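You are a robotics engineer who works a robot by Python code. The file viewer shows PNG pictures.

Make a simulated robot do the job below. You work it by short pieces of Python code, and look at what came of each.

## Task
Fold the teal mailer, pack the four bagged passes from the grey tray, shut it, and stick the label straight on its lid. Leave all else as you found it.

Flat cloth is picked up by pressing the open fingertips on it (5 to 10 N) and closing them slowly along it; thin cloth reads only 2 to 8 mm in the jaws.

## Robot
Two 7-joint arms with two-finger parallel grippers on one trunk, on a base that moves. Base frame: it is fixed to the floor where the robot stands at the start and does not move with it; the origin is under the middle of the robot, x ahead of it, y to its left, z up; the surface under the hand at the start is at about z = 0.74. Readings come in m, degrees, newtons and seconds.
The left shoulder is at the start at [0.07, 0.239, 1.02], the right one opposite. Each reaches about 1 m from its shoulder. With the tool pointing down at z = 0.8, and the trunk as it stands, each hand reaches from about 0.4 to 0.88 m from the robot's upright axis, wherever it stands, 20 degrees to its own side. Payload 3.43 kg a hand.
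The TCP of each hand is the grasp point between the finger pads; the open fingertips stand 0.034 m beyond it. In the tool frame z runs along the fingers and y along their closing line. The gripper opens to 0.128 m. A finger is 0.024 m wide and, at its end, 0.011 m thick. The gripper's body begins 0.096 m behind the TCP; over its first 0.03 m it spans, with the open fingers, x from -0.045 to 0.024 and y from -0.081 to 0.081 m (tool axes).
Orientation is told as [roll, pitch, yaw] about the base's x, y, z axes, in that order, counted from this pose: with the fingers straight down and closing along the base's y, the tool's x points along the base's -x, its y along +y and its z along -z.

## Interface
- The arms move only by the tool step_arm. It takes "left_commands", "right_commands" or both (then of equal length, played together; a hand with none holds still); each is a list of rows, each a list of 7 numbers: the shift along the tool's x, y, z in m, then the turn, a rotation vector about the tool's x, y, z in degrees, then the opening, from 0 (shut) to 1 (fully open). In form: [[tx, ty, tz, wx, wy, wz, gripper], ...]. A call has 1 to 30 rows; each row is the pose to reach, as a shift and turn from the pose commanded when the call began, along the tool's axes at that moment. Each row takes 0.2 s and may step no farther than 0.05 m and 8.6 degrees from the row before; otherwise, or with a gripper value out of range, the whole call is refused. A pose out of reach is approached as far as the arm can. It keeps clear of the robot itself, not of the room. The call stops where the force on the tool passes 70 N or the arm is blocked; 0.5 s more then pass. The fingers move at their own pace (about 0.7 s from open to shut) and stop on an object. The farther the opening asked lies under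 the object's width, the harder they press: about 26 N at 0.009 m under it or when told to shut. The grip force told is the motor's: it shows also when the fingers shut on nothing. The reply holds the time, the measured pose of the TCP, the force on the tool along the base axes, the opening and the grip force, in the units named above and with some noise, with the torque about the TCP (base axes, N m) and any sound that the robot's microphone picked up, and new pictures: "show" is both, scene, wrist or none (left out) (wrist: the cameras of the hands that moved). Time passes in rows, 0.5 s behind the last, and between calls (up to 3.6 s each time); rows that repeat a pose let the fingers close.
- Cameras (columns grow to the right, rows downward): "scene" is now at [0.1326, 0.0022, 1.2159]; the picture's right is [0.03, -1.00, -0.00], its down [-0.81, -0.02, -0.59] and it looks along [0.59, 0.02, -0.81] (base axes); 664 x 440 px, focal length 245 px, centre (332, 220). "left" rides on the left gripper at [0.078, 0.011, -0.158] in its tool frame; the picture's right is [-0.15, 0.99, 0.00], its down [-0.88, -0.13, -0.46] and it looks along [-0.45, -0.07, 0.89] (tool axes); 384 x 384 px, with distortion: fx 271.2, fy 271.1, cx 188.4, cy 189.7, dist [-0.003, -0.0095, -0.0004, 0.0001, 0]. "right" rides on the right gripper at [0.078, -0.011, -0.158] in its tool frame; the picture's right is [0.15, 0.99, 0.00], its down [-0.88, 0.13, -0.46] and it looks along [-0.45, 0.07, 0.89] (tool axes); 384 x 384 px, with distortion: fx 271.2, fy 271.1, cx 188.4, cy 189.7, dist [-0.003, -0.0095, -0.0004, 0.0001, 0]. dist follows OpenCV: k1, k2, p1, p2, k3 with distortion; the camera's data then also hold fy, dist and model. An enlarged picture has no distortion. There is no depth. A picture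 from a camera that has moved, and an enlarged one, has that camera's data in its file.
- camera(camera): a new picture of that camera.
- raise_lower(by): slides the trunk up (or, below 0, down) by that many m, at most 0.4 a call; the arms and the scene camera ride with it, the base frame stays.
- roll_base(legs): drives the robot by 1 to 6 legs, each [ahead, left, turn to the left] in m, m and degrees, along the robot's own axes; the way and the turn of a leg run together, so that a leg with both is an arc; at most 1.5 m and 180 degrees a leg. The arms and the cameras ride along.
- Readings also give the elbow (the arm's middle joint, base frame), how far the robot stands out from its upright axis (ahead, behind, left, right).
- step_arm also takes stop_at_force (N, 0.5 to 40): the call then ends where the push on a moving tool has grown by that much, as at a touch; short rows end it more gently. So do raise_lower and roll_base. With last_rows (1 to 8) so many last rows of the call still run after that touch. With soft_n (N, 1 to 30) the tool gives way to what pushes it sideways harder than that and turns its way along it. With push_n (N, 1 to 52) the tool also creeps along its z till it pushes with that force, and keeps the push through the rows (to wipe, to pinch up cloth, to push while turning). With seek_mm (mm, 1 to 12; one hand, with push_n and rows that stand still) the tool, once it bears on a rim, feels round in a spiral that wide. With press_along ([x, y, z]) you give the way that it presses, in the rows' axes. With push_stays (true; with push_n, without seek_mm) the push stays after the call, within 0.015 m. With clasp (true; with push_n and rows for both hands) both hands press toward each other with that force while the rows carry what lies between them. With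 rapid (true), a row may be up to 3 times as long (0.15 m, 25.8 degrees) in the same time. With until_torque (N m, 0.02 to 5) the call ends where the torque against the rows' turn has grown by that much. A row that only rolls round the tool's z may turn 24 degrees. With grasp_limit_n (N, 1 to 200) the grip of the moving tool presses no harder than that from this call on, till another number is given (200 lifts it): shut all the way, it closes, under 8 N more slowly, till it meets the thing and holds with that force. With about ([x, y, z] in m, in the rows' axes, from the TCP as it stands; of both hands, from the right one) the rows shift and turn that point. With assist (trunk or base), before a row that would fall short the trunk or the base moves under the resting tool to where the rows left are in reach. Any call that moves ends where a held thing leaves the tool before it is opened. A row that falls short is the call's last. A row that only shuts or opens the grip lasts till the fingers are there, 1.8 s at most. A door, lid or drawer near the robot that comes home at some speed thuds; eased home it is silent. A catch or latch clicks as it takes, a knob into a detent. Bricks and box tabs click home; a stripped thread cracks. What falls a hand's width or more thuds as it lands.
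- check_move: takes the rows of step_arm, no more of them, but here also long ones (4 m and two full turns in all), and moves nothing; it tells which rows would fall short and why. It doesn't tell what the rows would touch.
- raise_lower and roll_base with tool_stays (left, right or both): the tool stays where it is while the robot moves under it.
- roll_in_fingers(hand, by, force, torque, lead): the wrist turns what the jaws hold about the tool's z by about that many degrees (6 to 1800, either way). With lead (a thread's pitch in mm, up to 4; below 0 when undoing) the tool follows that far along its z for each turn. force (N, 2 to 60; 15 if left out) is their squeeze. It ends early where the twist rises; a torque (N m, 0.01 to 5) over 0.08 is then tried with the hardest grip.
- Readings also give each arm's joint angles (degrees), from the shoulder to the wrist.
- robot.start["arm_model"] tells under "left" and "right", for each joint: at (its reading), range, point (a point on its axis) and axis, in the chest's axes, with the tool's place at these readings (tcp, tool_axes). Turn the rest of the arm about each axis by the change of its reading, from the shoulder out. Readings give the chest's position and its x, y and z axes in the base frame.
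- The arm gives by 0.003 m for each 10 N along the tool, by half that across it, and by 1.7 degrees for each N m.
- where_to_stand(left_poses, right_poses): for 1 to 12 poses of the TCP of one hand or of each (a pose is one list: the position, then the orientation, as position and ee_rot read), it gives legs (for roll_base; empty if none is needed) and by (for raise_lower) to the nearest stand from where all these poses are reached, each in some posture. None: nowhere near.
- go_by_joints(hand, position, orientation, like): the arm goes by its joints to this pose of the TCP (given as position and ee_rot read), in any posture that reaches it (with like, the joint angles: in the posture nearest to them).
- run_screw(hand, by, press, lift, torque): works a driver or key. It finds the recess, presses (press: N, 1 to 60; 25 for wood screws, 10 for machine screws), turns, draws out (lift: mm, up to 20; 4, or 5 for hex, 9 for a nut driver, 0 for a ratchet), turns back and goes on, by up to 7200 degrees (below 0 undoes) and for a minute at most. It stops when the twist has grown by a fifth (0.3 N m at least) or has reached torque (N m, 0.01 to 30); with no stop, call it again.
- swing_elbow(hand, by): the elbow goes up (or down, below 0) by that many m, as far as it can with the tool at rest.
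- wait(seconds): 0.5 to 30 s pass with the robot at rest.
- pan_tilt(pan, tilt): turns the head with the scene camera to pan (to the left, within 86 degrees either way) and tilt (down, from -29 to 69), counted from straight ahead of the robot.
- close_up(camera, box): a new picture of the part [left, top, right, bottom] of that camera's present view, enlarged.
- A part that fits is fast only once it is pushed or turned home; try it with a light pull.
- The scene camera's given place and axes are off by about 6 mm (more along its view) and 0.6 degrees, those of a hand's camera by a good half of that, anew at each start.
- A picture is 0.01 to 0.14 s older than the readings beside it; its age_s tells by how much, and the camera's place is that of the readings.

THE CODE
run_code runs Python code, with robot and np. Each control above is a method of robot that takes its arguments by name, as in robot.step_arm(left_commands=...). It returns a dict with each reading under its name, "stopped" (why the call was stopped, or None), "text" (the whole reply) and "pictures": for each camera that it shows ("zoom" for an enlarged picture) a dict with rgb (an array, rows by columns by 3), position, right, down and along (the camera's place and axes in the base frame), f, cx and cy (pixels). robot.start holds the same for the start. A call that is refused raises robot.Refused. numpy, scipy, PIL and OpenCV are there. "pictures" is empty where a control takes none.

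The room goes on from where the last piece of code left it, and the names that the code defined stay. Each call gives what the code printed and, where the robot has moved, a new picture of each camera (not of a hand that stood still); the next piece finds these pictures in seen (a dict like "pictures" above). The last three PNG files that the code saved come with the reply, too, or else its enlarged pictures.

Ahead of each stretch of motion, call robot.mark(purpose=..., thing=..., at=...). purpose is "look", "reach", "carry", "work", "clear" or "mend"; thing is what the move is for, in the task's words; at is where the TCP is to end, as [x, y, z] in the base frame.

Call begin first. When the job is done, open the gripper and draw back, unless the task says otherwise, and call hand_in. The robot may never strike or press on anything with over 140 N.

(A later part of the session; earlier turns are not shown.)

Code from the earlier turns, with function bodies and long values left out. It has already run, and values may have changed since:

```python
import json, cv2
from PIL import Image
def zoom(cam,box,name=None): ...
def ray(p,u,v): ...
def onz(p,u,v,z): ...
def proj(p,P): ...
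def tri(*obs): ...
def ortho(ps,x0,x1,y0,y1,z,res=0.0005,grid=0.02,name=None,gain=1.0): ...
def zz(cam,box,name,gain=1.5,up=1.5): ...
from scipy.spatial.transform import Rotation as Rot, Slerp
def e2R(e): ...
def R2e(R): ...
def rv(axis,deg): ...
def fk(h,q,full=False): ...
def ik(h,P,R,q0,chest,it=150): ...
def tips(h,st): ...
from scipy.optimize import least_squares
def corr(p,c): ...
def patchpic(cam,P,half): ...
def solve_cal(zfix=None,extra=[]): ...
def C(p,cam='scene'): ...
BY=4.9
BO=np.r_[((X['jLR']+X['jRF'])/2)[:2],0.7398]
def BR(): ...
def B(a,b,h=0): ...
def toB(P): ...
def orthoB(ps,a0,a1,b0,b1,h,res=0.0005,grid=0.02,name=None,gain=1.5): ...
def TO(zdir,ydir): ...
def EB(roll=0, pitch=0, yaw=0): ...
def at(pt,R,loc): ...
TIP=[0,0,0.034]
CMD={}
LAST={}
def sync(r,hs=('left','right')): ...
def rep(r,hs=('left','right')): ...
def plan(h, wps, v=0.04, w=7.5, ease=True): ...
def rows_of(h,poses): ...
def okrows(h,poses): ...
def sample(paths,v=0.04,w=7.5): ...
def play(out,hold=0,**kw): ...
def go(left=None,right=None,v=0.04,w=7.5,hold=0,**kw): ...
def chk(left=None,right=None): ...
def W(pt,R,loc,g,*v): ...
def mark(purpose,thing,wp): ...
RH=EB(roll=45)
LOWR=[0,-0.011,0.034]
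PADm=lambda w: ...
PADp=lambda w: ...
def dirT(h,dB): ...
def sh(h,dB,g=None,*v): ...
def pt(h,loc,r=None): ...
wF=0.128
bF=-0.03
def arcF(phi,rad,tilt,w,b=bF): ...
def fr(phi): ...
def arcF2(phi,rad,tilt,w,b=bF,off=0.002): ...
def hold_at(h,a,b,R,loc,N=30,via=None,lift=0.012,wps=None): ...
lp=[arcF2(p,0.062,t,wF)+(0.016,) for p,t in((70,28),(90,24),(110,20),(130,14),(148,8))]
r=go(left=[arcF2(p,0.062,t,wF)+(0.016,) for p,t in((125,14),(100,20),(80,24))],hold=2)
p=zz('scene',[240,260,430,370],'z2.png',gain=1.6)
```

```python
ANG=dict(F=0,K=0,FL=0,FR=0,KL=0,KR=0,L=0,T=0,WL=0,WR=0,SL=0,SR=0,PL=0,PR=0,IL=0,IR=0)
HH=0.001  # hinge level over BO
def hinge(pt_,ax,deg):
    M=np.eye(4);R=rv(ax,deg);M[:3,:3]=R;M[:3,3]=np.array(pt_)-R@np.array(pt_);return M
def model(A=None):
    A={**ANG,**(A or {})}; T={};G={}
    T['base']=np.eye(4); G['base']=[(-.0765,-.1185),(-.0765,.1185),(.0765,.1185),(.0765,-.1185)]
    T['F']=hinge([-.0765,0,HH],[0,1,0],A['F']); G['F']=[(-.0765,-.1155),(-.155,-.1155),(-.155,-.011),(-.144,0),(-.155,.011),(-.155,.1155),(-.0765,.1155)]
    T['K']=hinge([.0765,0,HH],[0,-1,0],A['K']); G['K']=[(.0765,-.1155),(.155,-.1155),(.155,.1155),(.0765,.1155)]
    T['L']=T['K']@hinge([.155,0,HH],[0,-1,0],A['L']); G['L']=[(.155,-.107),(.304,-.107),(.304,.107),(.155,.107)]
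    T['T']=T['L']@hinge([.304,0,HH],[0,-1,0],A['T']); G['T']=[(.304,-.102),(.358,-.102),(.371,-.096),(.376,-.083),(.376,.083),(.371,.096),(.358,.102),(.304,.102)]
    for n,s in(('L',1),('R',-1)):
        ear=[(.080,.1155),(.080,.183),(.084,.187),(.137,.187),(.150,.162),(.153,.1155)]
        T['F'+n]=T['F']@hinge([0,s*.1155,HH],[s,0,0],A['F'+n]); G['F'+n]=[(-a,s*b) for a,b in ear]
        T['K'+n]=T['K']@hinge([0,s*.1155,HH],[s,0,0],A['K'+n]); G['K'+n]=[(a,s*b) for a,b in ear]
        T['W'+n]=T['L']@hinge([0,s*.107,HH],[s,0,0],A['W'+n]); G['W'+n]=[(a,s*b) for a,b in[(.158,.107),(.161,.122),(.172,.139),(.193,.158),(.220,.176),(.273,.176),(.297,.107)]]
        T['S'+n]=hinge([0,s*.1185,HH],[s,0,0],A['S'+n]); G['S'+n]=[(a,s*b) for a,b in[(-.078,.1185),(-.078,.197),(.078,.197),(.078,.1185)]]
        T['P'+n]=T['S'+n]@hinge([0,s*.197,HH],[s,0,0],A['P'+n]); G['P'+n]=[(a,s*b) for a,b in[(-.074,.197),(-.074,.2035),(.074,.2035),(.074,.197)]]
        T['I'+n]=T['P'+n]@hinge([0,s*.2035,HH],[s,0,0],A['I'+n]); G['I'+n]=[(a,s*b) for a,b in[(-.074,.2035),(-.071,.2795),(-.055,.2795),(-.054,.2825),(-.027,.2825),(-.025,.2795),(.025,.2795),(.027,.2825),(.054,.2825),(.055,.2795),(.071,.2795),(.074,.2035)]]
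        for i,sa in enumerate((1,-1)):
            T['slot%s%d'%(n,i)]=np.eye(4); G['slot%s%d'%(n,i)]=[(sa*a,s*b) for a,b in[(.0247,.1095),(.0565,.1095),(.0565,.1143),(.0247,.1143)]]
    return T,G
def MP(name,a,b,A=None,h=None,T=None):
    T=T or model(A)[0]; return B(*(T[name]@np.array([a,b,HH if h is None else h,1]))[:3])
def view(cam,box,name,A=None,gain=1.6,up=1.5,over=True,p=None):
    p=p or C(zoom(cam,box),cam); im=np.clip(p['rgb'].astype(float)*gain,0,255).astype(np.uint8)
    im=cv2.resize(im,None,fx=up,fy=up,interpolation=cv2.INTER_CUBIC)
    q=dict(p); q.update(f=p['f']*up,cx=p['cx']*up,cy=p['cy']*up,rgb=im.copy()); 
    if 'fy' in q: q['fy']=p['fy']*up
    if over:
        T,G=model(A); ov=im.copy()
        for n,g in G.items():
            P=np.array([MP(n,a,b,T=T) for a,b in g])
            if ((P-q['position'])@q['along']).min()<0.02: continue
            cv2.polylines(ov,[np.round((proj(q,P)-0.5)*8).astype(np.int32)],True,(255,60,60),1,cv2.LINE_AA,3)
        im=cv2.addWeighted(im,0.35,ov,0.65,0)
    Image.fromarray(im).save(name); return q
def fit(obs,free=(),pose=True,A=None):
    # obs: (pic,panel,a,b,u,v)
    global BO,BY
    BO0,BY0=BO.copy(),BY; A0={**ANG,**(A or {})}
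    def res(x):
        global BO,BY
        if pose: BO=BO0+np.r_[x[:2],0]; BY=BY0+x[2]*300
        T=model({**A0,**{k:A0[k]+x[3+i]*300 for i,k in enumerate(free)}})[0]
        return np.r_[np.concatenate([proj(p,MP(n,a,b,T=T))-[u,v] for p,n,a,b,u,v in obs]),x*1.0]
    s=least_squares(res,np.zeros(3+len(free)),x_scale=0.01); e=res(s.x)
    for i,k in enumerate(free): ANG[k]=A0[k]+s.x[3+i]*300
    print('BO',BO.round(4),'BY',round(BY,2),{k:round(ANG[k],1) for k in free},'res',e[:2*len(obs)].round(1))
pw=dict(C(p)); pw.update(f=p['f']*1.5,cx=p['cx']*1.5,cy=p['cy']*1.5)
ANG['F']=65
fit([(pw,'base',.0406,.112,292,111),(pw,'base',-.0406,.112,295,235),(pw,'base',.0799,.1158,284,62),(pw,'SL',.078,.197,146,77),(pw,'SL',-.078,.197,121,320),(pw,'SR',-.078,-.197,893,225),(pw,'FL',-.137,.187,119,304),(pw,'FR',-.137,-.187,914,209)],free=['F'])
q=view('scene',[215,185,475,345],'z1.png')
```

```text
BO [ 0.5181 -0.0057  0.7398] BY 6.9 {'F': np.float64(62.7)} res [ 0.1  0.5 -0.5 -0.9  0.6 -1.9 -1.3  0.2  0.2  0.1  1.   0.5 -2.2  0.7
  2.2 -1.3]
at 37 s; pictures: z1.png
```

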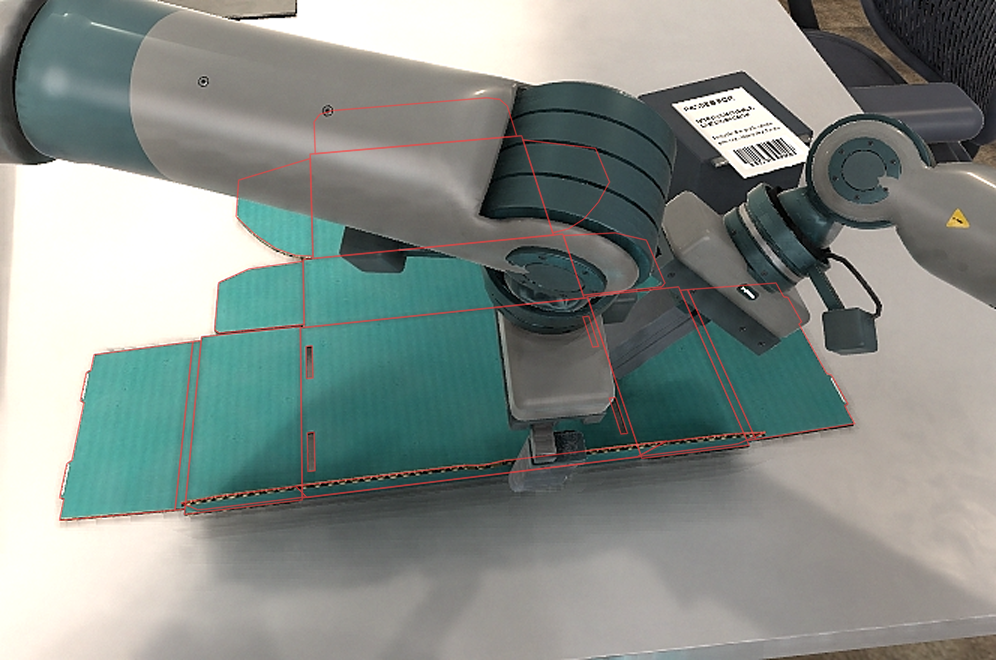

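```python
def sync(r,hs=('left','right')):
    for h in hs:
        P=np.array(r[h+'_position']);R=e2R(r[h+'_ee_rot']);F=np.array(r[h+'_wrist_force']);M=np.array(r[h+'_moment'])
        if np.linalg.norm(F)>2:
            P=P-R@((R.T@F)*np.array([.00015,.00015,.0003])); R=Rot.from_rotvec(-M*np.radians(1.7)).as_matrix()@R
        CMD[h]=(P,R)
mark('work','teal mailer',sh('right',[-0.002,0,0]))
r=go(right=[sh('right',[-0.0025,0,0])],hold=1,push_n=36,push_stays=True,press_along=dirT('right',[0,0,-1]))
sync(r,('left',))
w8=0.128
lp=[W(B(-0.12,-0.015,0.10),EB(pitch=-20,yaw=-85),PADm(w8),w8),W(B(0.02,0.08,0.10),EB(pitch=-8,yaw=-50),TIP,w8),W(B(0.20,0.178,0.04),EB(roll=-2,yaw=-8),PADp(w8),w8),W(B(0.235,0.181,0.004),EB(roll=-2),PADp(w8),w8,0.025)]
def lidpose(phi,r_,btip,psi,e,loc,g,off=0.002,elev=0):
    f=np.radians(phi); up=np.array([np.cos(f),0,np.sin(f)]); nb=np.array([np.sin(f),0,-np.cos(f)])
    d=np.cos(np.radians(e))*np.array([0,1,0])+np.sin(np.radians(e))*up-np.tan(np.radians(elev))*nb
    y=-np.array([-np.sin(np.radians(psi)),0,np.cos(np.radians(psi))])
    P=np.array([0.0765,btip,HH])+r_*up+off*nb
    return W(B(*P),TO(-d,y),loc,g)
ahead=[W(B(0.228,0.172,0.045),EB(roll=-50),PADp(w8),w8),lidpose(28,0.155,0.10,15,0,PADp(w8),w8,elev=10),lidpose(65,0.155,0.09,40,10,PADp(w8),w8),lidpose(102,0.155,0.09,65,20,PADp(w8),w8)]
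chk(lp+ahead)
qq=LAST['left_joint angles']
for wp in lp+ahead:
    qq,e,m,pts=ik('left',wp[0],wp[1],qq,LAST['chest position']); print(qq.round(),round(e,3),pts[3].round(2),pts[5].round(2))
```

```text
rows 2
right tipB [-0.0169 -0.0719  0.008 ] rot [45.4, 0.1, 5.4] F_B [-4.9  0.2 33.6] M [0.59, 0.17, 0.23] w 0.0001 gf 20.3 err [ 3.   0.2 -0.2] q [54, 41, -61, 96, -81, 67, -144]
  > right joints allow a turn about the tool's z of: [320.0, -30.0]
every row is in reach
[ 103.   12. -103.  116.   78.  -82.   27.] 0.0 [0.4  0.29 1.2 ] [ 0.37 -0.03  1.12]
[ 96.  25. -98. 103.  86. -83.  35.] 0.0 [0.38 0.39 1.14] [0.49 0.07 1.11]
[ 85.  15. -88.  52.  87. -86.  36.] 0.0 [0.41 0.32 1.07] [0.69 0.14 1.05]
[ 80.   4. -77.  24.  76. -86.  27.] 0.0 [0.41 0.23 1.04] [0.74 0.15 1.02]
[ 69.  24. -47.  43. 100. -82.  17.] 0.0 [0.37 0.39 0.98] [0.7  0.36 1.01]
[ 49.  19. -17.  57. 104. -78.   0.] 0.0 [0.32 0.37 0.87] [0.65 0.37 0.91]
[ 45.  26. -20.  78. 111. -79. -12.] 0.0 [0.28 0.41 0.85] [0.6  0.36 0.97]
[ 36.  40. -28. 114.  98. -61. -13.] 0.0 [0.21 0.5  0.85] [0.45 0.32 1.01]
at 38 s; pictures: scene
```

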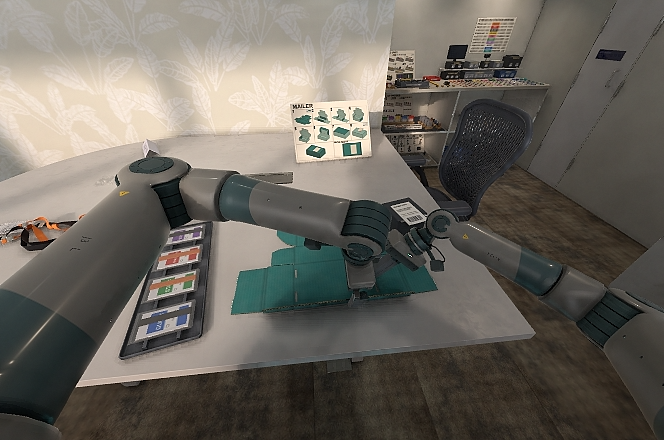

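```python
mark('reach','teal mailer',lp[-1])
r=go(left=lp); print('pad',pt('left',PADp(w8)),LAST['left_elbow'])
q=view('left',[170,60,350,240],'z1.png',gain=1.5,up=2)
q2=view('scene',[215,185,475,345],'z2.png')
```

```text
rows 15
left tipB [0.2369 0.1171 0.0083] rot [-1.8, -0.3, 6.6] F_B [0.  0.9 1.1] M [-0.01, -0.01, 0.03] w 0.128 gf 0.0 err [ 1.7 -0.1  2.1] q [82, 6, -82, 30, 81, -85, 30]
  > left joints allow a turn about the tool's z of: [200.0, -140.0]
pad [0.2372627  0.18105295 0.00630698] [0.4131, 0.2506, 1.0469]
at 42 s; pictures: scene, left, z1.png, z2.png
```

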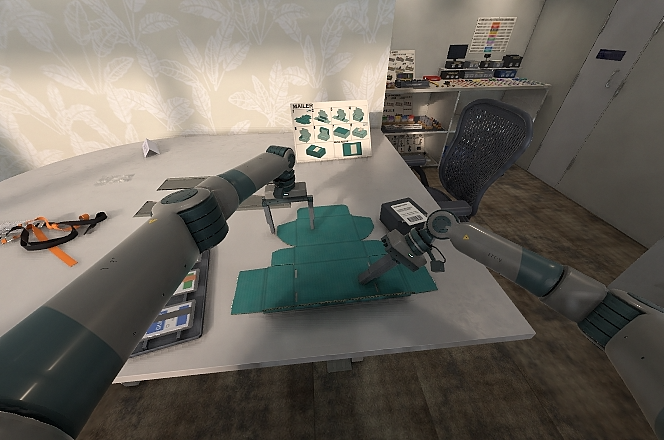

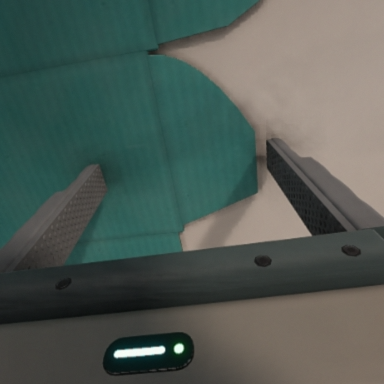

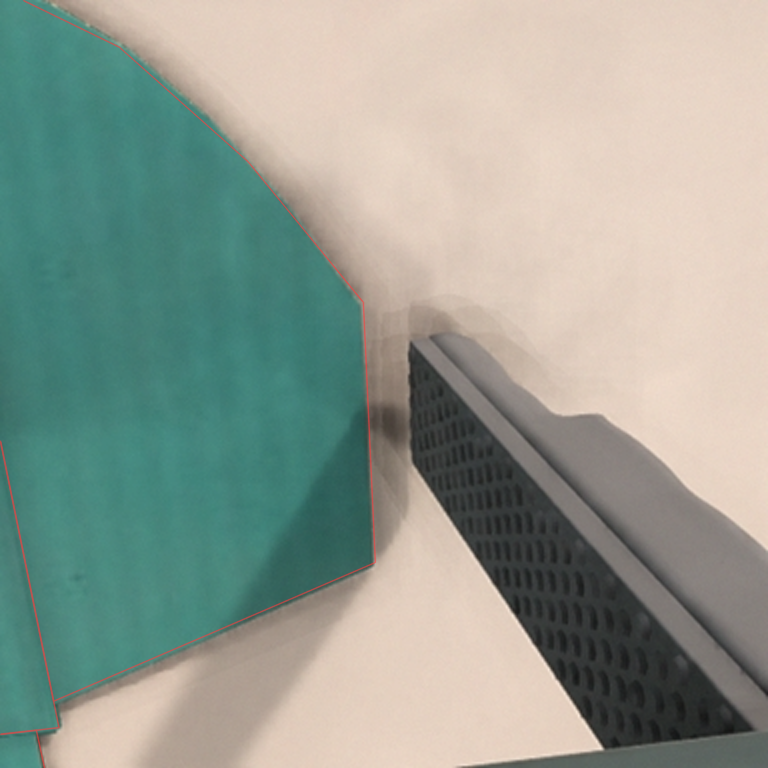

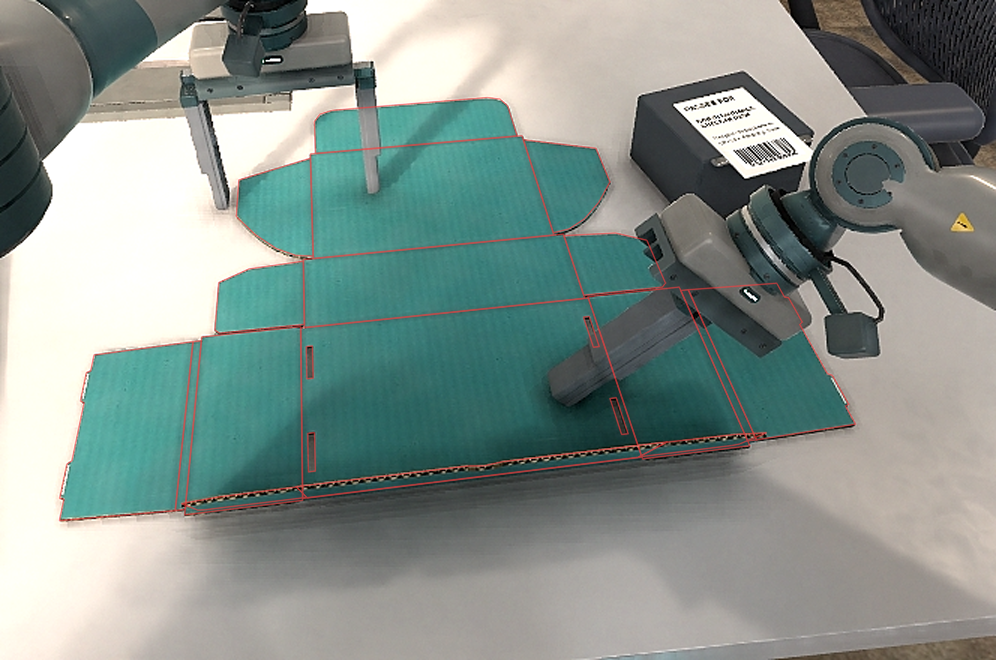

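```python
mark('reach','teal mailer',sh('left',[0,-0.006,-0.005]))
r=go(left=[sh('left',[0,-0.003,-0.004],None,0.003)],hold=3,push_n=3,press_along=dirT('left',[0,0,-1])); p0=pt('left',PADp(w8)); print('pad',p0)
r=go(left=[sh('left',[0,0.1745-p0[1],0],None,0.002)],hold=2); print('pad',pt('left',PADp(w8)))
q=view('left',[220,100,316,196],'z1.png',gain=1.8,up=2,over=False)
```

```text
rows 5
left tipB [0.2367 0.1144 0.0012] rot [-1.3, -0.3, 6.5] F_B [-1.6  1.   3.6] M [0.27, 0.11, 0.01] w 0.128 gf 0.2 err [ 1.5 -0.1 -1. ] q [81, 5, -82, 28, 80, -85, 29]
  > left joints allow a turn about the tool's z of: [200.0, -140.0]
pad [ 0.23711052  0.17837339 -0.00024275]
rows 4
left tipB [0.2361 0.113  0.0034] rot [-1.2, -0.3, 6.4] F_B [-0.2  3.3  3.8] M [0.24, 0.11, -0.05] w 0.128 gf 0.1 err [-0.8  2.6  3.3] q [81, 4, -82, 27, 80, -85, 29]
  > left joints allow a turn about the tool's z of: [200.0, -140.0]
pad [0.23664343 0.1769929  0.00206763]
at 44 s; pictures: scene, left, z1.png
```

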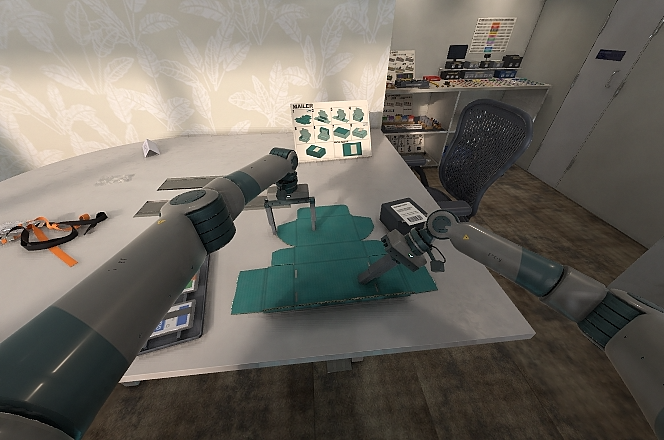

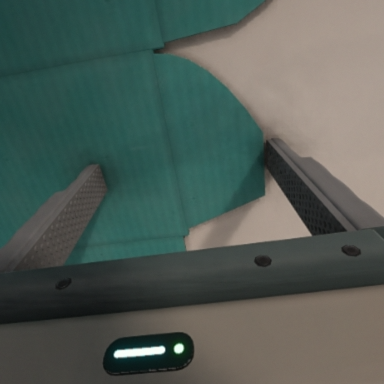

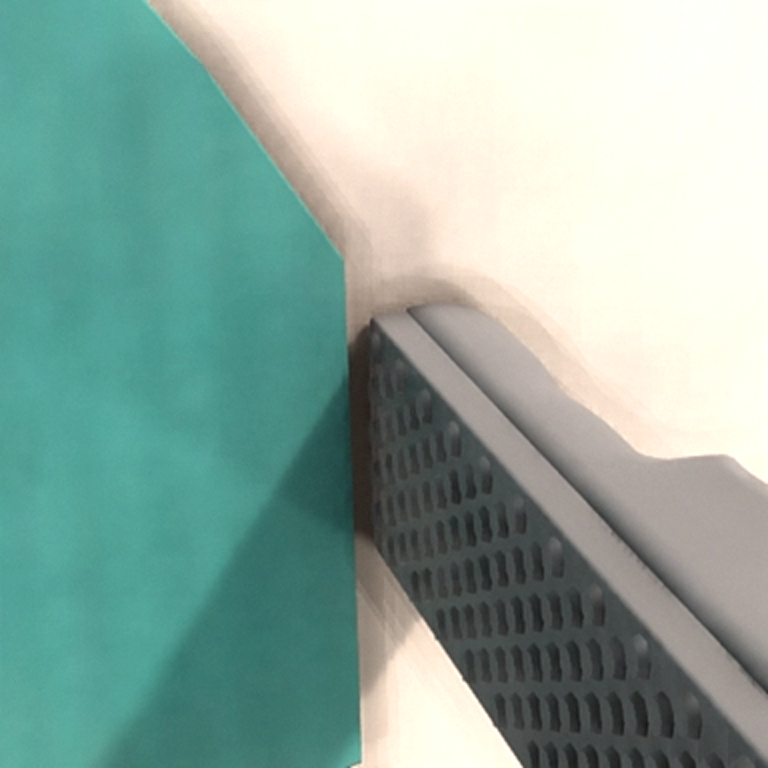

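```python
mark('work','teal mailer',sh('left',[0,-0.004,0.01]))
r=go(left=[sh('left',[0,-0.004,0],None,0.002)],hold=1); print('pad',pt('left',PADp(w8)))
q=view('left',[220,100,316,196],'z1.png',gain=1.8,up=2,over=False)
c0=toB(CMD['left'][0]+CMD['left'][1]@PADp(w8)); print('cmd',c0,R2e(CMD['left'][1]))
if (np.array(LAST['left_wrist_force'])@BR())[1]>4.5:
    ps=[W(B(c0[0],c0[1],c0[2]+dh),EB(roll=-t),PADp(w8),1.0) for dh,t in((0.003,2.5),(0.007,4),(0.012,7))]
    r=play({'left':ps},hold=2); print('pad',pt('left',PADp(w8)))
    q=view('left',[220,100,316,196],'z2.png',gain=1.8,up=2,over=False)
    q2=view('scene',[240,180,420,300],'z3.png')
```

```text
rows 4
left tipB [0.2363 0.1111 0.0021] rot [-1.2, -0.2, 6.5] F_B [-1.2  6.8  3.3] M [0.21, 0.12, -0.06] w 0.128 gf 0.5 err [-0.6  4.6  2. ] q [81, 4, -82, 26, 80, -85, 28]
  > left joints allow a turn about the tool's z of: [200.0, -140.0]
pad [0.23673937 0.17504821 0.00076736]
cmd [ 0.23745204  0.17003968 -0.00185178] [-1.77721187 -0.4338965   6.48605617]
rows 5
left tipB [0.238  0.1099 0.018 ] rot [-6.5, 0.2, 6.8] F_B [ 2.7  4.6 -0.7] M [0.17, -0.06, -0.1] w 0.128 gf 0.1 err [0.7 3.1 0.1] q [81, 7, -78, 31, 83, -85, 29]
  > left joints allow a turn about the tool's z of: [200.0, -140.0]
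pad [0.23808729 0.17349631 0.0107738 ]
at 46 s; pictures: scene, left, z1.png, z2.png, z3.png
```

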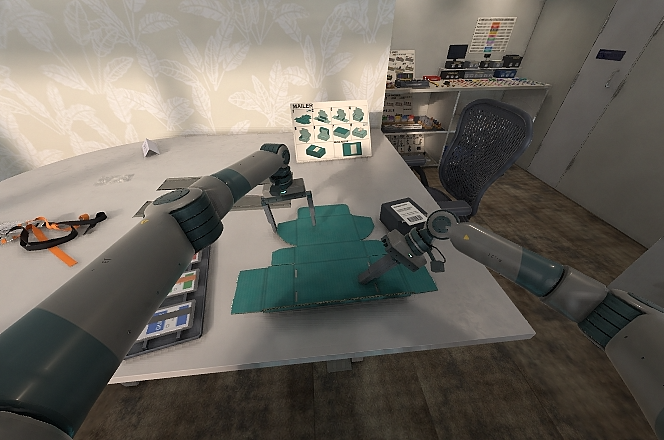

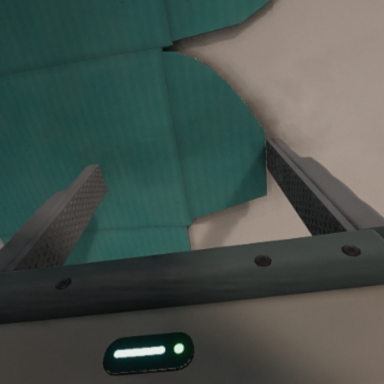

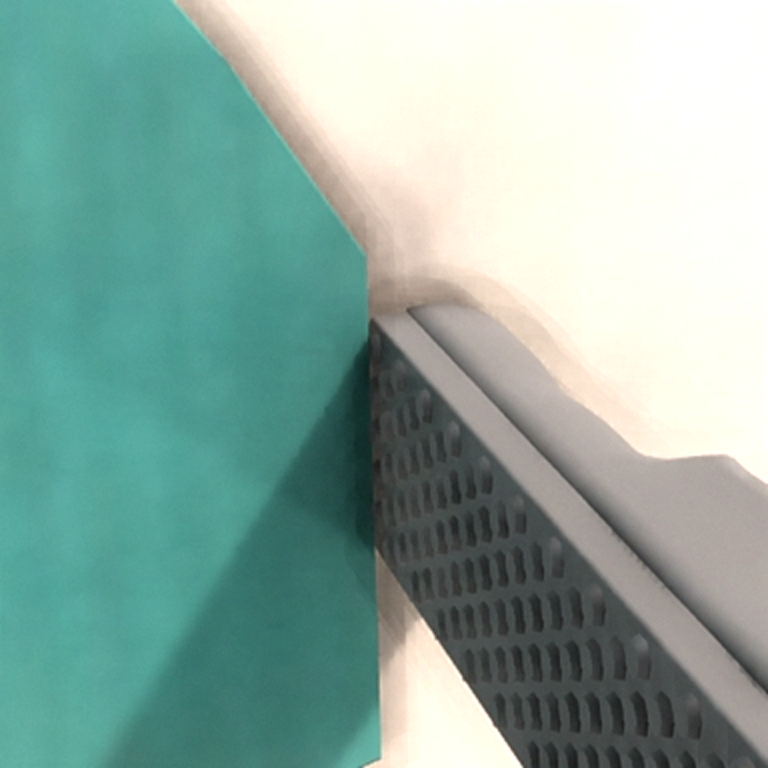

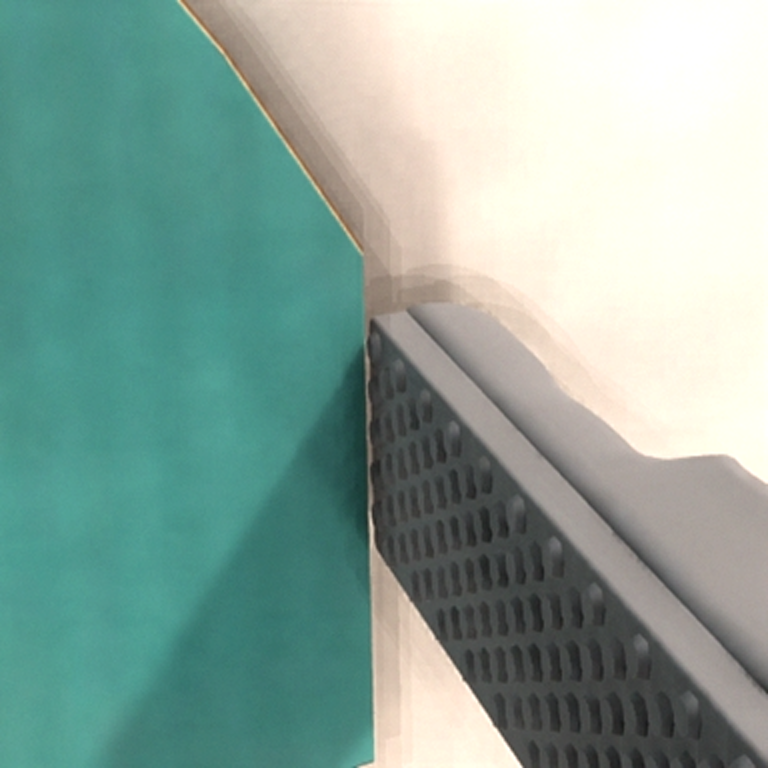

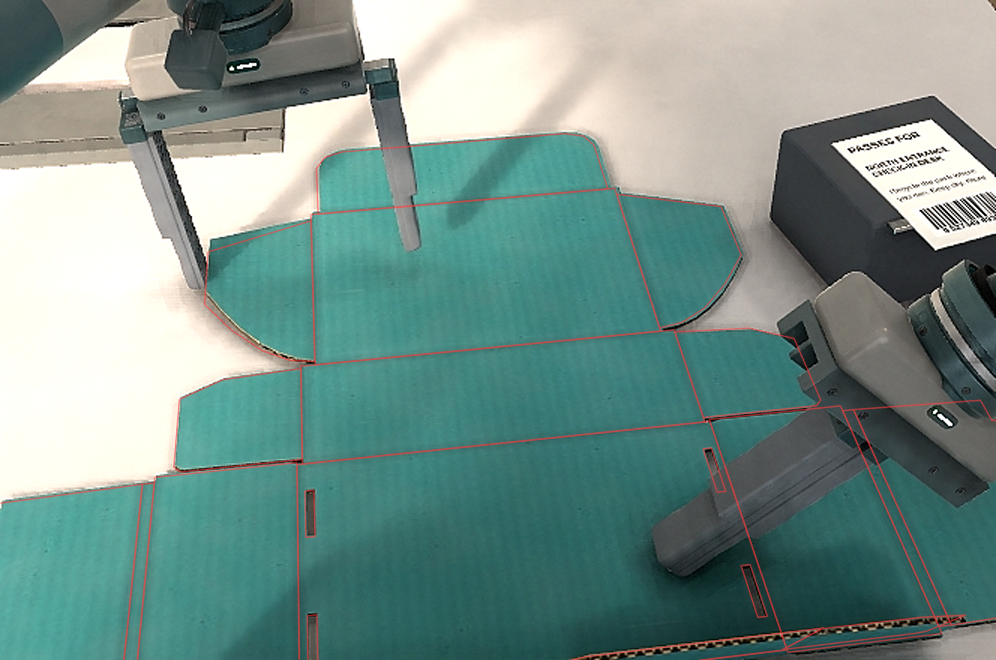

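```python
ps=[W(B(0.238,b_,h_),EB(roll=-t),PADp(w8),1.0) for b_,h_,t in((0.170,0.012,13),(0.1697,0.0135,20),(0.1694,0.015,27),(0.169,0.016,34),(0.1685,0.017,41),(0.168,0.0175,48),(0.166,0.0175,54),(0.163,0.017,58))]
mark('work','teal mailer',ps[-1])
r=play({'left':ps},hold=2); print('pad',pt('left',PADp(w8)),LAST['left_elbow'])
q=view('left',[200,80,328,208],'z2.png',gain=1.8,up=2,over=False)
q2=view('scene',[220,180,400,300],'z3.png')
```

```text
rows 10
left tipB [0.2372 0.1285 0.0736] rot [-58.0, -0.1, 6.8] F_B [-0.1  0.7 -0.5] M [-0.01, 0.0, 0.0] w 0.128 gf 0.2 err [-0.7 -0.5  2.3] q [68, 23, -49, 36, 110, -80, 7]
  > left joints allow a turn about the tool's z of: [180.0, -170.0]
pad [0.23739489 0.16245742 0.01930778] [0.3704, 0.3824, 0.9726]
at 49 s; pictures: scene, left, z2.png, z3.png
```

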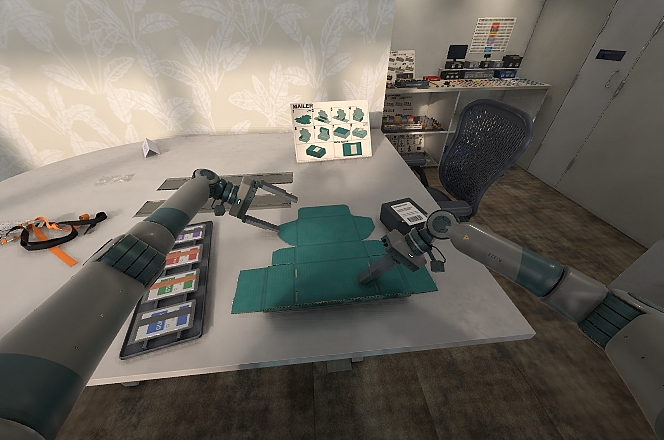

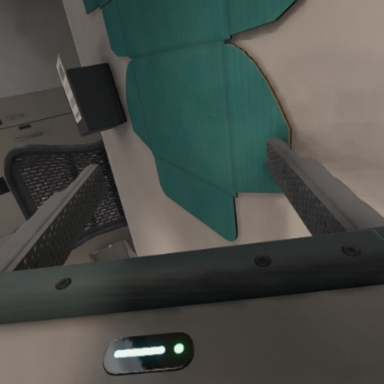

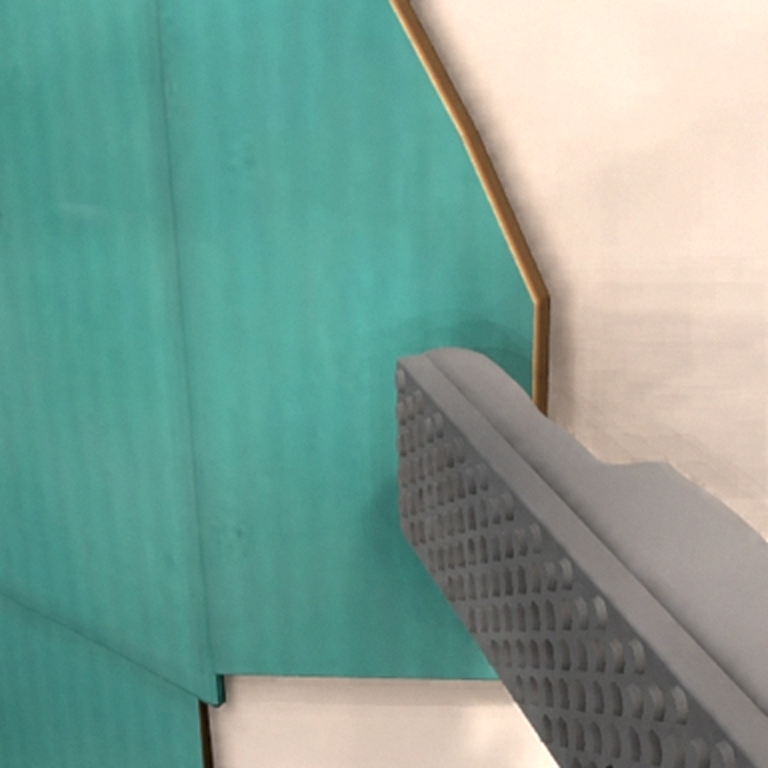

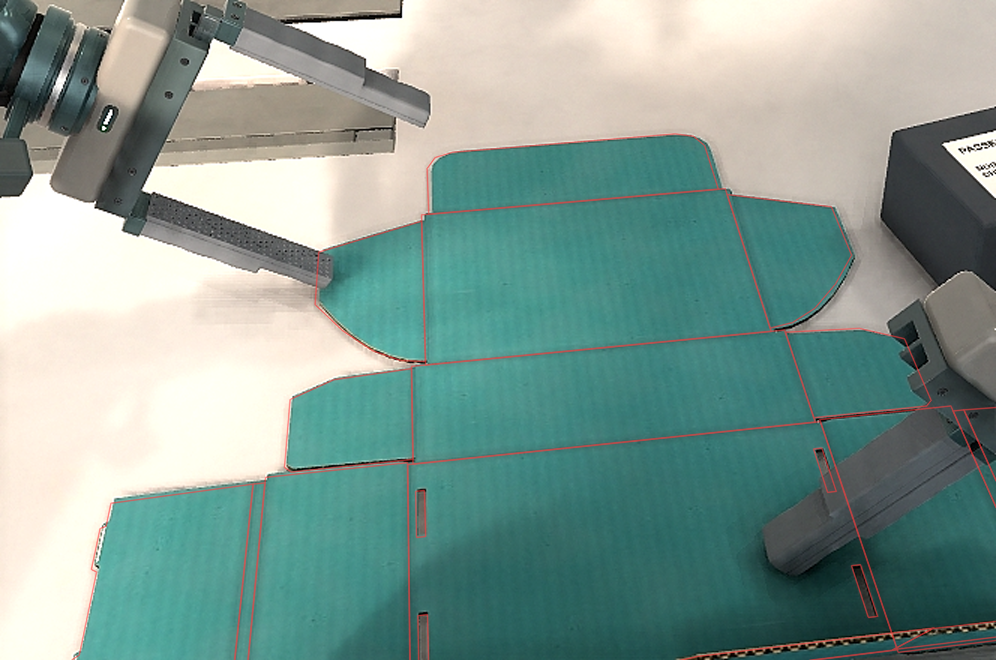

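```python
eW=np.array([-0.024,0.069,0]);eW/=np.linalg.norm(eW); nW=np.array([eW[1],-eW[0],0])
cW=np.array([0.297,0.107,0])+eW*0.018
def corner(phi,rho,dn,dz,w=w8):
    # dn: pad offset along edge normal (neg = into the board), dz: offset along panel normal from the table level
    K=rv([0,-1,0],phi); Rf=np.array([eW,nW,[0,0,-1.]]).T
    Rf=K@rv(eW,rho)@Rf
    P=np.array([0.0765,0,HH])+K@(cW+nW*dn+np.array([-0.0765,0,dz-HH]))
    return W(B(*P),BR()@Rf,PADp(w),w)
print(np.linalg.det(corner(0,2,0,0)[1]),toB(BO+corner(0,2,0,0)[1][:,1]),toB(BO+corner(0,2,0,0)[1][:,2]))
sync(r,('left',))
lp=[W(B(0.255,0.165,0.04),EB(roll=-35,yaw=-25),PADp(w8),w8),corner(0,2,0.005,0.02),corner(0,2,0.004,0.004)+(0.015,)]
ahead=[corner(p,2+p*k,-0.002,0.001) for p,k in((10,1),(25,1.1),(45,1.1),(70,1.05),(102,1.0))]
chk(lp+ahead)
qq=LAST['left_joint angles']
for wp in lp+ahead:
    qq,e,m,pts=ik('left',wp[0],wp[1],qq,LAST['chest position']); print(qq.round(),round(e,3),pts[3].round(2),pts[5].round(2),(wp[1][:,2]@BR()).round(2))
```

```text
0.9999999999999999 [ 0.94392143  0.3283205  -0.0348995 ] [-0.03296246 -0.0114652  -0.99939083]
left hand would fall short: row 2, 3 (row 2: the arm is stretched; short by 0.007 m and 5.0 degrees; another posture of the arm reaches the last pose; with assist the robot looks for a place from which the rows are in reach)
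[ 75.  22. -62.  45.  96. -80.  -0.] 0.0 [0.38 0.37 1.01] [0.71 0.29 1.03] [-0.   -0.57 -0.82]
[ 83.  -6. -71.   6.  71. -87. -53.] 0.007 [0.41 0.17 1.07] [0.74 0.13 1.03] [-0.03 -0.01 -1.  ]
[ 82.  -6. -70.   6.  70. -86. -53.] 0.008 [0.41 0.17 1.06] [0.74 0.13 1.02] [-0.03 -0.01 -1.  ]
[ 170.  -23.  -39.    2.   97.  -69. -172.] 2.097 [0.03 0.05 1.49] [ 0.1  -0.07  1.8 ] [-0.02 -0.07 -1.  ]
[ 170.  -23.  -17.    2.  115. -115. -172.] 1.921 [0.02 0.06 1.5 ] [ 0.09 -0.06  1.8 ] [-0.05 -0.16 -0.99]
[ 170.  -23.  -33.    2.   96. -115. -172.] 1.816 [0.02 0.06 1.49] [ 0.09 -0.07  1.8 ] [-0.08 -0.26 -0.96]
[ 170.  -23.  -57.    2.   72.  -78. -172.] 1.722 [0.03 0.05 1.49] [ 0.1  -0.07  1.8 ] [-0.08 -0.32 -0.94]
[ 170.  -23.  -33.    2.   95. -115. -172.] 1.589 [0.02 0.06 1.49] [ 0.09 -0.07  1.8 ] [-0.05 -0.32 -0.95]
at 49 s; pictures: scene
```

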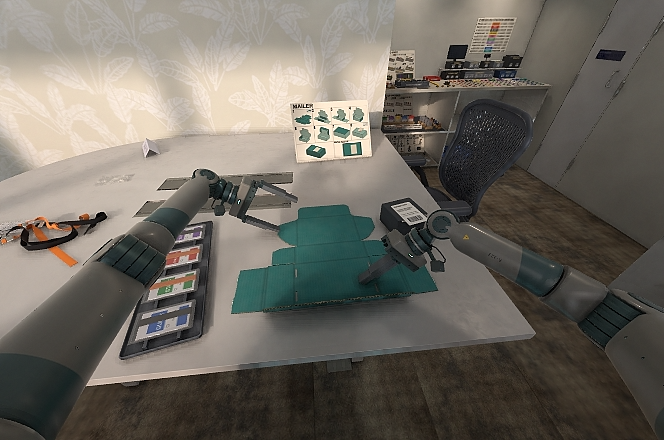

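```python
mark('mend','teal mailer',sh('right',[-0.05,0,0]))
r=go(right=[sh('right',[0,0,0]),sh('right',[-0.052,0,0],None,0.012),sh('right',[-0.049,0,0],None,0.003)],hold=3,push_n=20,press_along=dirT('right',[0,0,-1]))
r=go(right=[sh('right',[0.001,0,0])],hold=2,push_n=36,push_stays=True,press_along=dirT('right',[0,0,-1]))
q=view('scene',[215,185,475,355],'z1.png',over=False)
```

```text
rows 9
right tipB [-0.0618 -0.0732  0.0084] rot [44.6, -0.6, 4.5] F_B [ 6.4 -1.  21. ] M [0.32, -0.15, -0.15] w 0.0001 gf 20.5 err [ 2.6 -3.4  8.2] q [51, 46, -61, 107, -84, 63, -138]
  > right joints allow a turn about the tool's z of: [310.0, -30.0]
rows 3
right tipB [-0.0621 -0.0744  0.0067] rot [45.2, -0.5, 4.5] F_B [ 1.8 -1.5 33.8] M [0.5, 0.09, -0.09] w 0.0001 gf 20.4 err [-0.4 -3.1  2.9] q [51, 46, -61, 106, -84, 63, -138]
  > right joints allow a turn about the tool's z of: [310.0, -30.0]
at 52 s; pictures: scene, right, z1.png
```

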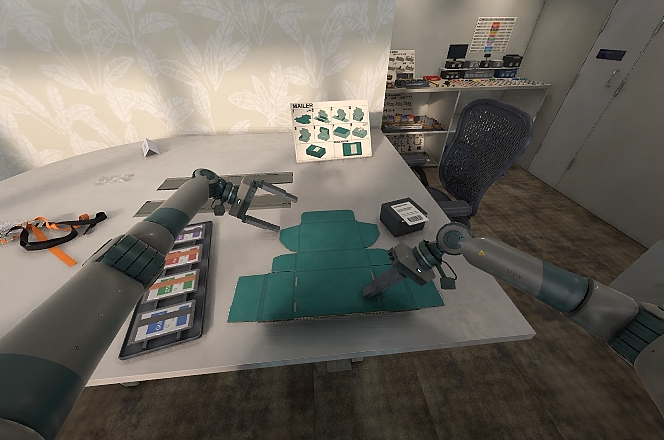

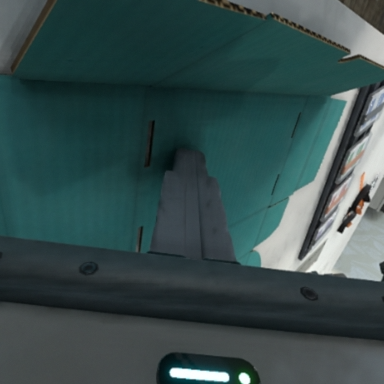

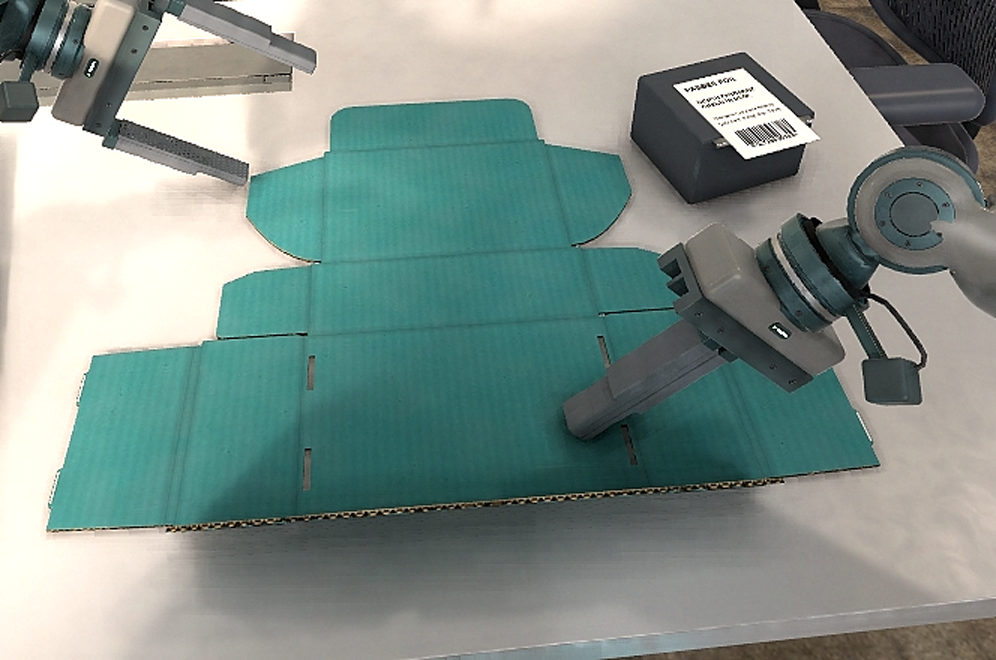

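```python
fit([(q,'base',.0406,.112,311,373),(q,'base',-.0406,.112,307,469),(q,'base',.0799,.1158,307,333),(q,'L',.304,.107,324,152),(q,'L',.304,-.107,544,140),(q,'WL',.273,.176,251,177),(q,'WR',.273,-.176,620,155),(q,'base',.0799,-.1158,599,313),(q,'IR',-.071,-.2795,879,465),(q,'FL',-.137,.187,167,529),(q,'FR',-.137,-.187,783,480)],free=['F'])
lp=[W(B(0.29,0.15,0.035),EB(roll=-30,yaw=-30),PADp(w8),w8),corner(0,2,0.005,0.02),corner(0,2,0.004,0.004)+(0.015,)]
ahead=[corner(p,2+p*k,-0.002,0.001) for p,k in((10,1),(25,1.1),(45,1.1),(70,1.05),(102,1.0))]
chk(lp+ahead)
qq=LAST['left_joint angles']
for wp in lp+ahead:
    qq,e,m,pts=ik('left',wp[0],wp[1],qq,LAST['chest position']); print(qq.round(),round(e,3),pts[3].round(2),pts[5].round(2),(wp[1][:,2]@BR()).round(2))
print(pt('right',LOWR))
```

```text
BO [ 0.484  -0.0079  0.7398] BY 4.01 {'F': np.float64(60.1)} res [-0.4 -0.2 -0.4  0.3  0.4 -0.6  0.9 -0.2 -0.8 -0.7 -0.5 -0.3 -0.7  0.3
 -0.1 -0.5  1.8  0.  -1.3 -0.1  0.9 -0.2]
every row is in reach
[ 77.  16. -65.  40.  94. -82.  -7.] 0.0 [0.4  0.33 1.03] [0.72 0.25 1.04] [-0.   -0.5  -0.87]
[ 82.   6. -84.  36.  83. -88. -37.] 0.0 [0.41 0.25 1.05] [0.72 0.12 1.03] [-0.03 -0.01 -1.  ]
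[ 81.   6. -83.  35.  82. -87. -38.] 0.0 [0.41 0.25 1.04] [0.72 0.12 1.02] [-0.03 -0.01 -1.  ]
[ 84.  11. -86.  45.  88. -87. -33.] 0.0 [0.41 0.29 1.06] [0.71 0.13 1.05] [-0.02 -0.07 -1.  ]
[ 88.  16. -86.  53.  96. -88. -33.] 0.0 [0.41 0.33 1.1 ] [0.7  0.16 1.1 ] [-0.05 -0.16 -0.99]
[ 92.  24. -86.  67. 104. -88. -30.] 0.0 [0.39 0.39 1.13] [0.66 0.18 1.16] [-0.08 -0.26 -0.96]
[ 96.  34. -85.  88. 108. -85. -26.] 0.0 [0.36 0.45 1.15] [0.58 0.2  1.2 ] [-0.08 -0.32 -0.94]
[ 98.  44. -84. 114. 107. -80. -19.] 0.0 [0.31 0.51 1.15] [0.45 0.2  1.21] [-0.05 -0.32 -0.95]
[-0.02399824 -0.08533856 -0.00106163]
at 52 s; pictures: scene
```

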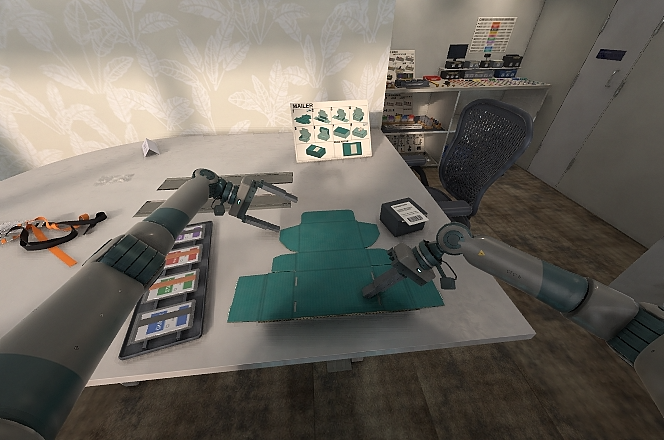

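```python
mark('reach','teal mailer',lp[-1])
r=go(left=lp); p0=pt('left',PADp(w8)); print('pad',p0,(p0-cW)@nW)
q=view('left',[200,80,328,208],'z1.png',gain=1.6,up=2)
```

```text
rows 17
left tipB [0.2341 0.1042 0.0033] rot [-2.3, 0.0, -66.6] F_B [-1.  -0.  -0.3] M [0.01, 0.01, -0.01] w 0.128 gf 0.0 err [-0.2 -0.1 -2.9] q [80, 7, -79, 38, 78, -89, -36]
  > left joints allow a turn about the tool's z of: [130.0, -210.0]
pad [0.29438114 0.12539908 0.00075896] 0.0035709715521444717
at 56 s; pictures: scene, left, z1.png
```

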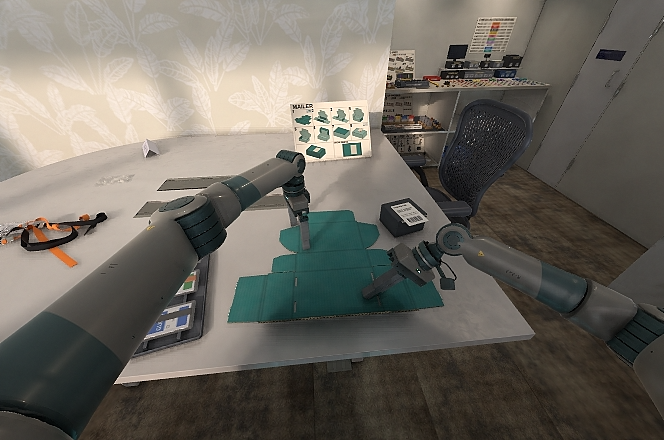

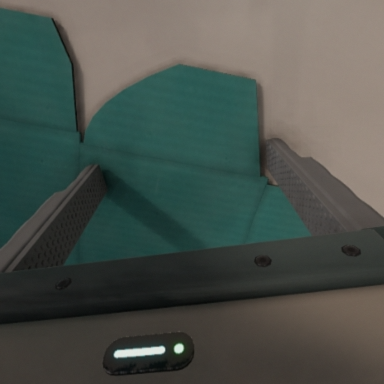

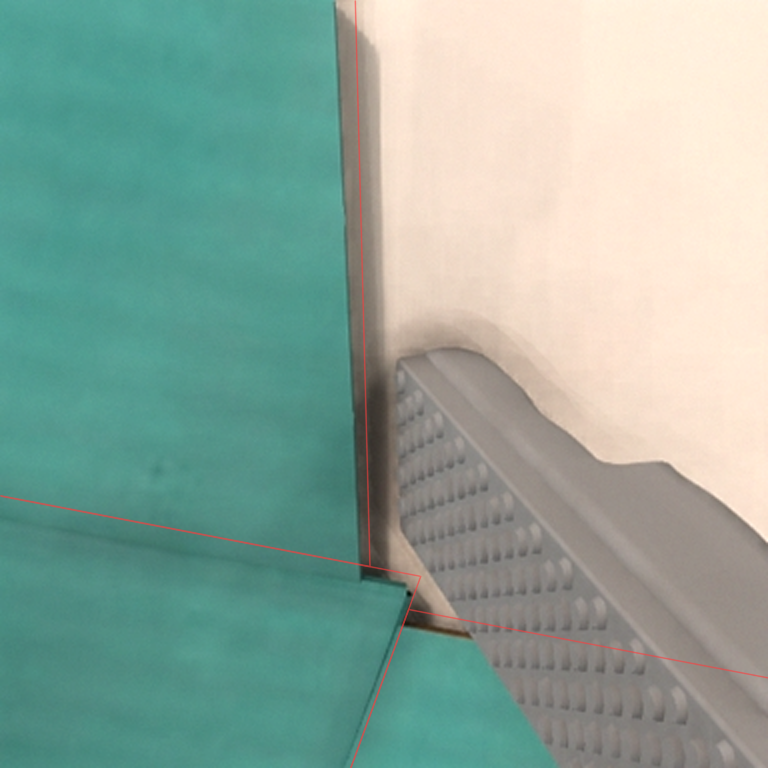

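```python
mark('reach','teal mailer',sh('left',-nW*0.008+[0,0,-0.003]))
r=go(left=[sh('left',-nW*0.004+[0,0,-0.002],None,0.003)],hold=3,push_n=2.5,press_along=dirT('left',[0,0,-1])); p0=pt('left',PADp(w8)); print('pad',p0,(p0-cW)@nW)
r=go(left=[sh('left',-nW*0.006,None,0.002)],hold=1); p0=pt('left',PADp(w8)); print('pad',p0,(p0-cW)@nW)
c0=toB(CMD['left'][0]+CMD['left'][1]@PADp(w8)); print('cmd',c0,(c0-cW)@nW,(c0-cW)@eW,R2e(CMD['left'][1]))
q=view('left',[220,100,316,196],'z1.png',gain=1.6,up=2)
```

```text
rows 5
left tipB [0.2315 0.104  0.0036] rot [-1.6, 0.0, -66.6] F_B [3.1 2.1 3.9] M [0.16, -0.3, 0.03] w 0.128 gf 0.1 err [ 0.6  1.  -0.6] q [79, 8, -79, 41, 77, -89, -34]
  > left joints allow a turn about the tool's z of: [130.0, -210.0]
pad [0.29186996 0.12524996 0.00182627] 0.0011501778815380956
rows 4
left tipB [0.2291 0.1031 0.0021] rot [-1.4, -0.1, -66.6] F_B [10.   1.8  1.7] M [0.14, -0.44, -0.06] w 0.128 gf 0.0 err [ 3.6  1.4 -0.3] q [79, 9, -79, 44, 77, -89, -33]
  > left joints allow a turn about the tool's z of: [130.0, -210.0]
pad [0.28943711 0.12431046 0.00054654] -0.001456280943423017
cmd [2.85415177e-01 1.22758373e-01 9.92406361e-06] -0.005764877600895649 0.0006895860718638713 [-2.17605819e+00 -4.73394215e-02 -6.66507625e+01]
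at 58 s; pictures: scene, left, z1.png
```

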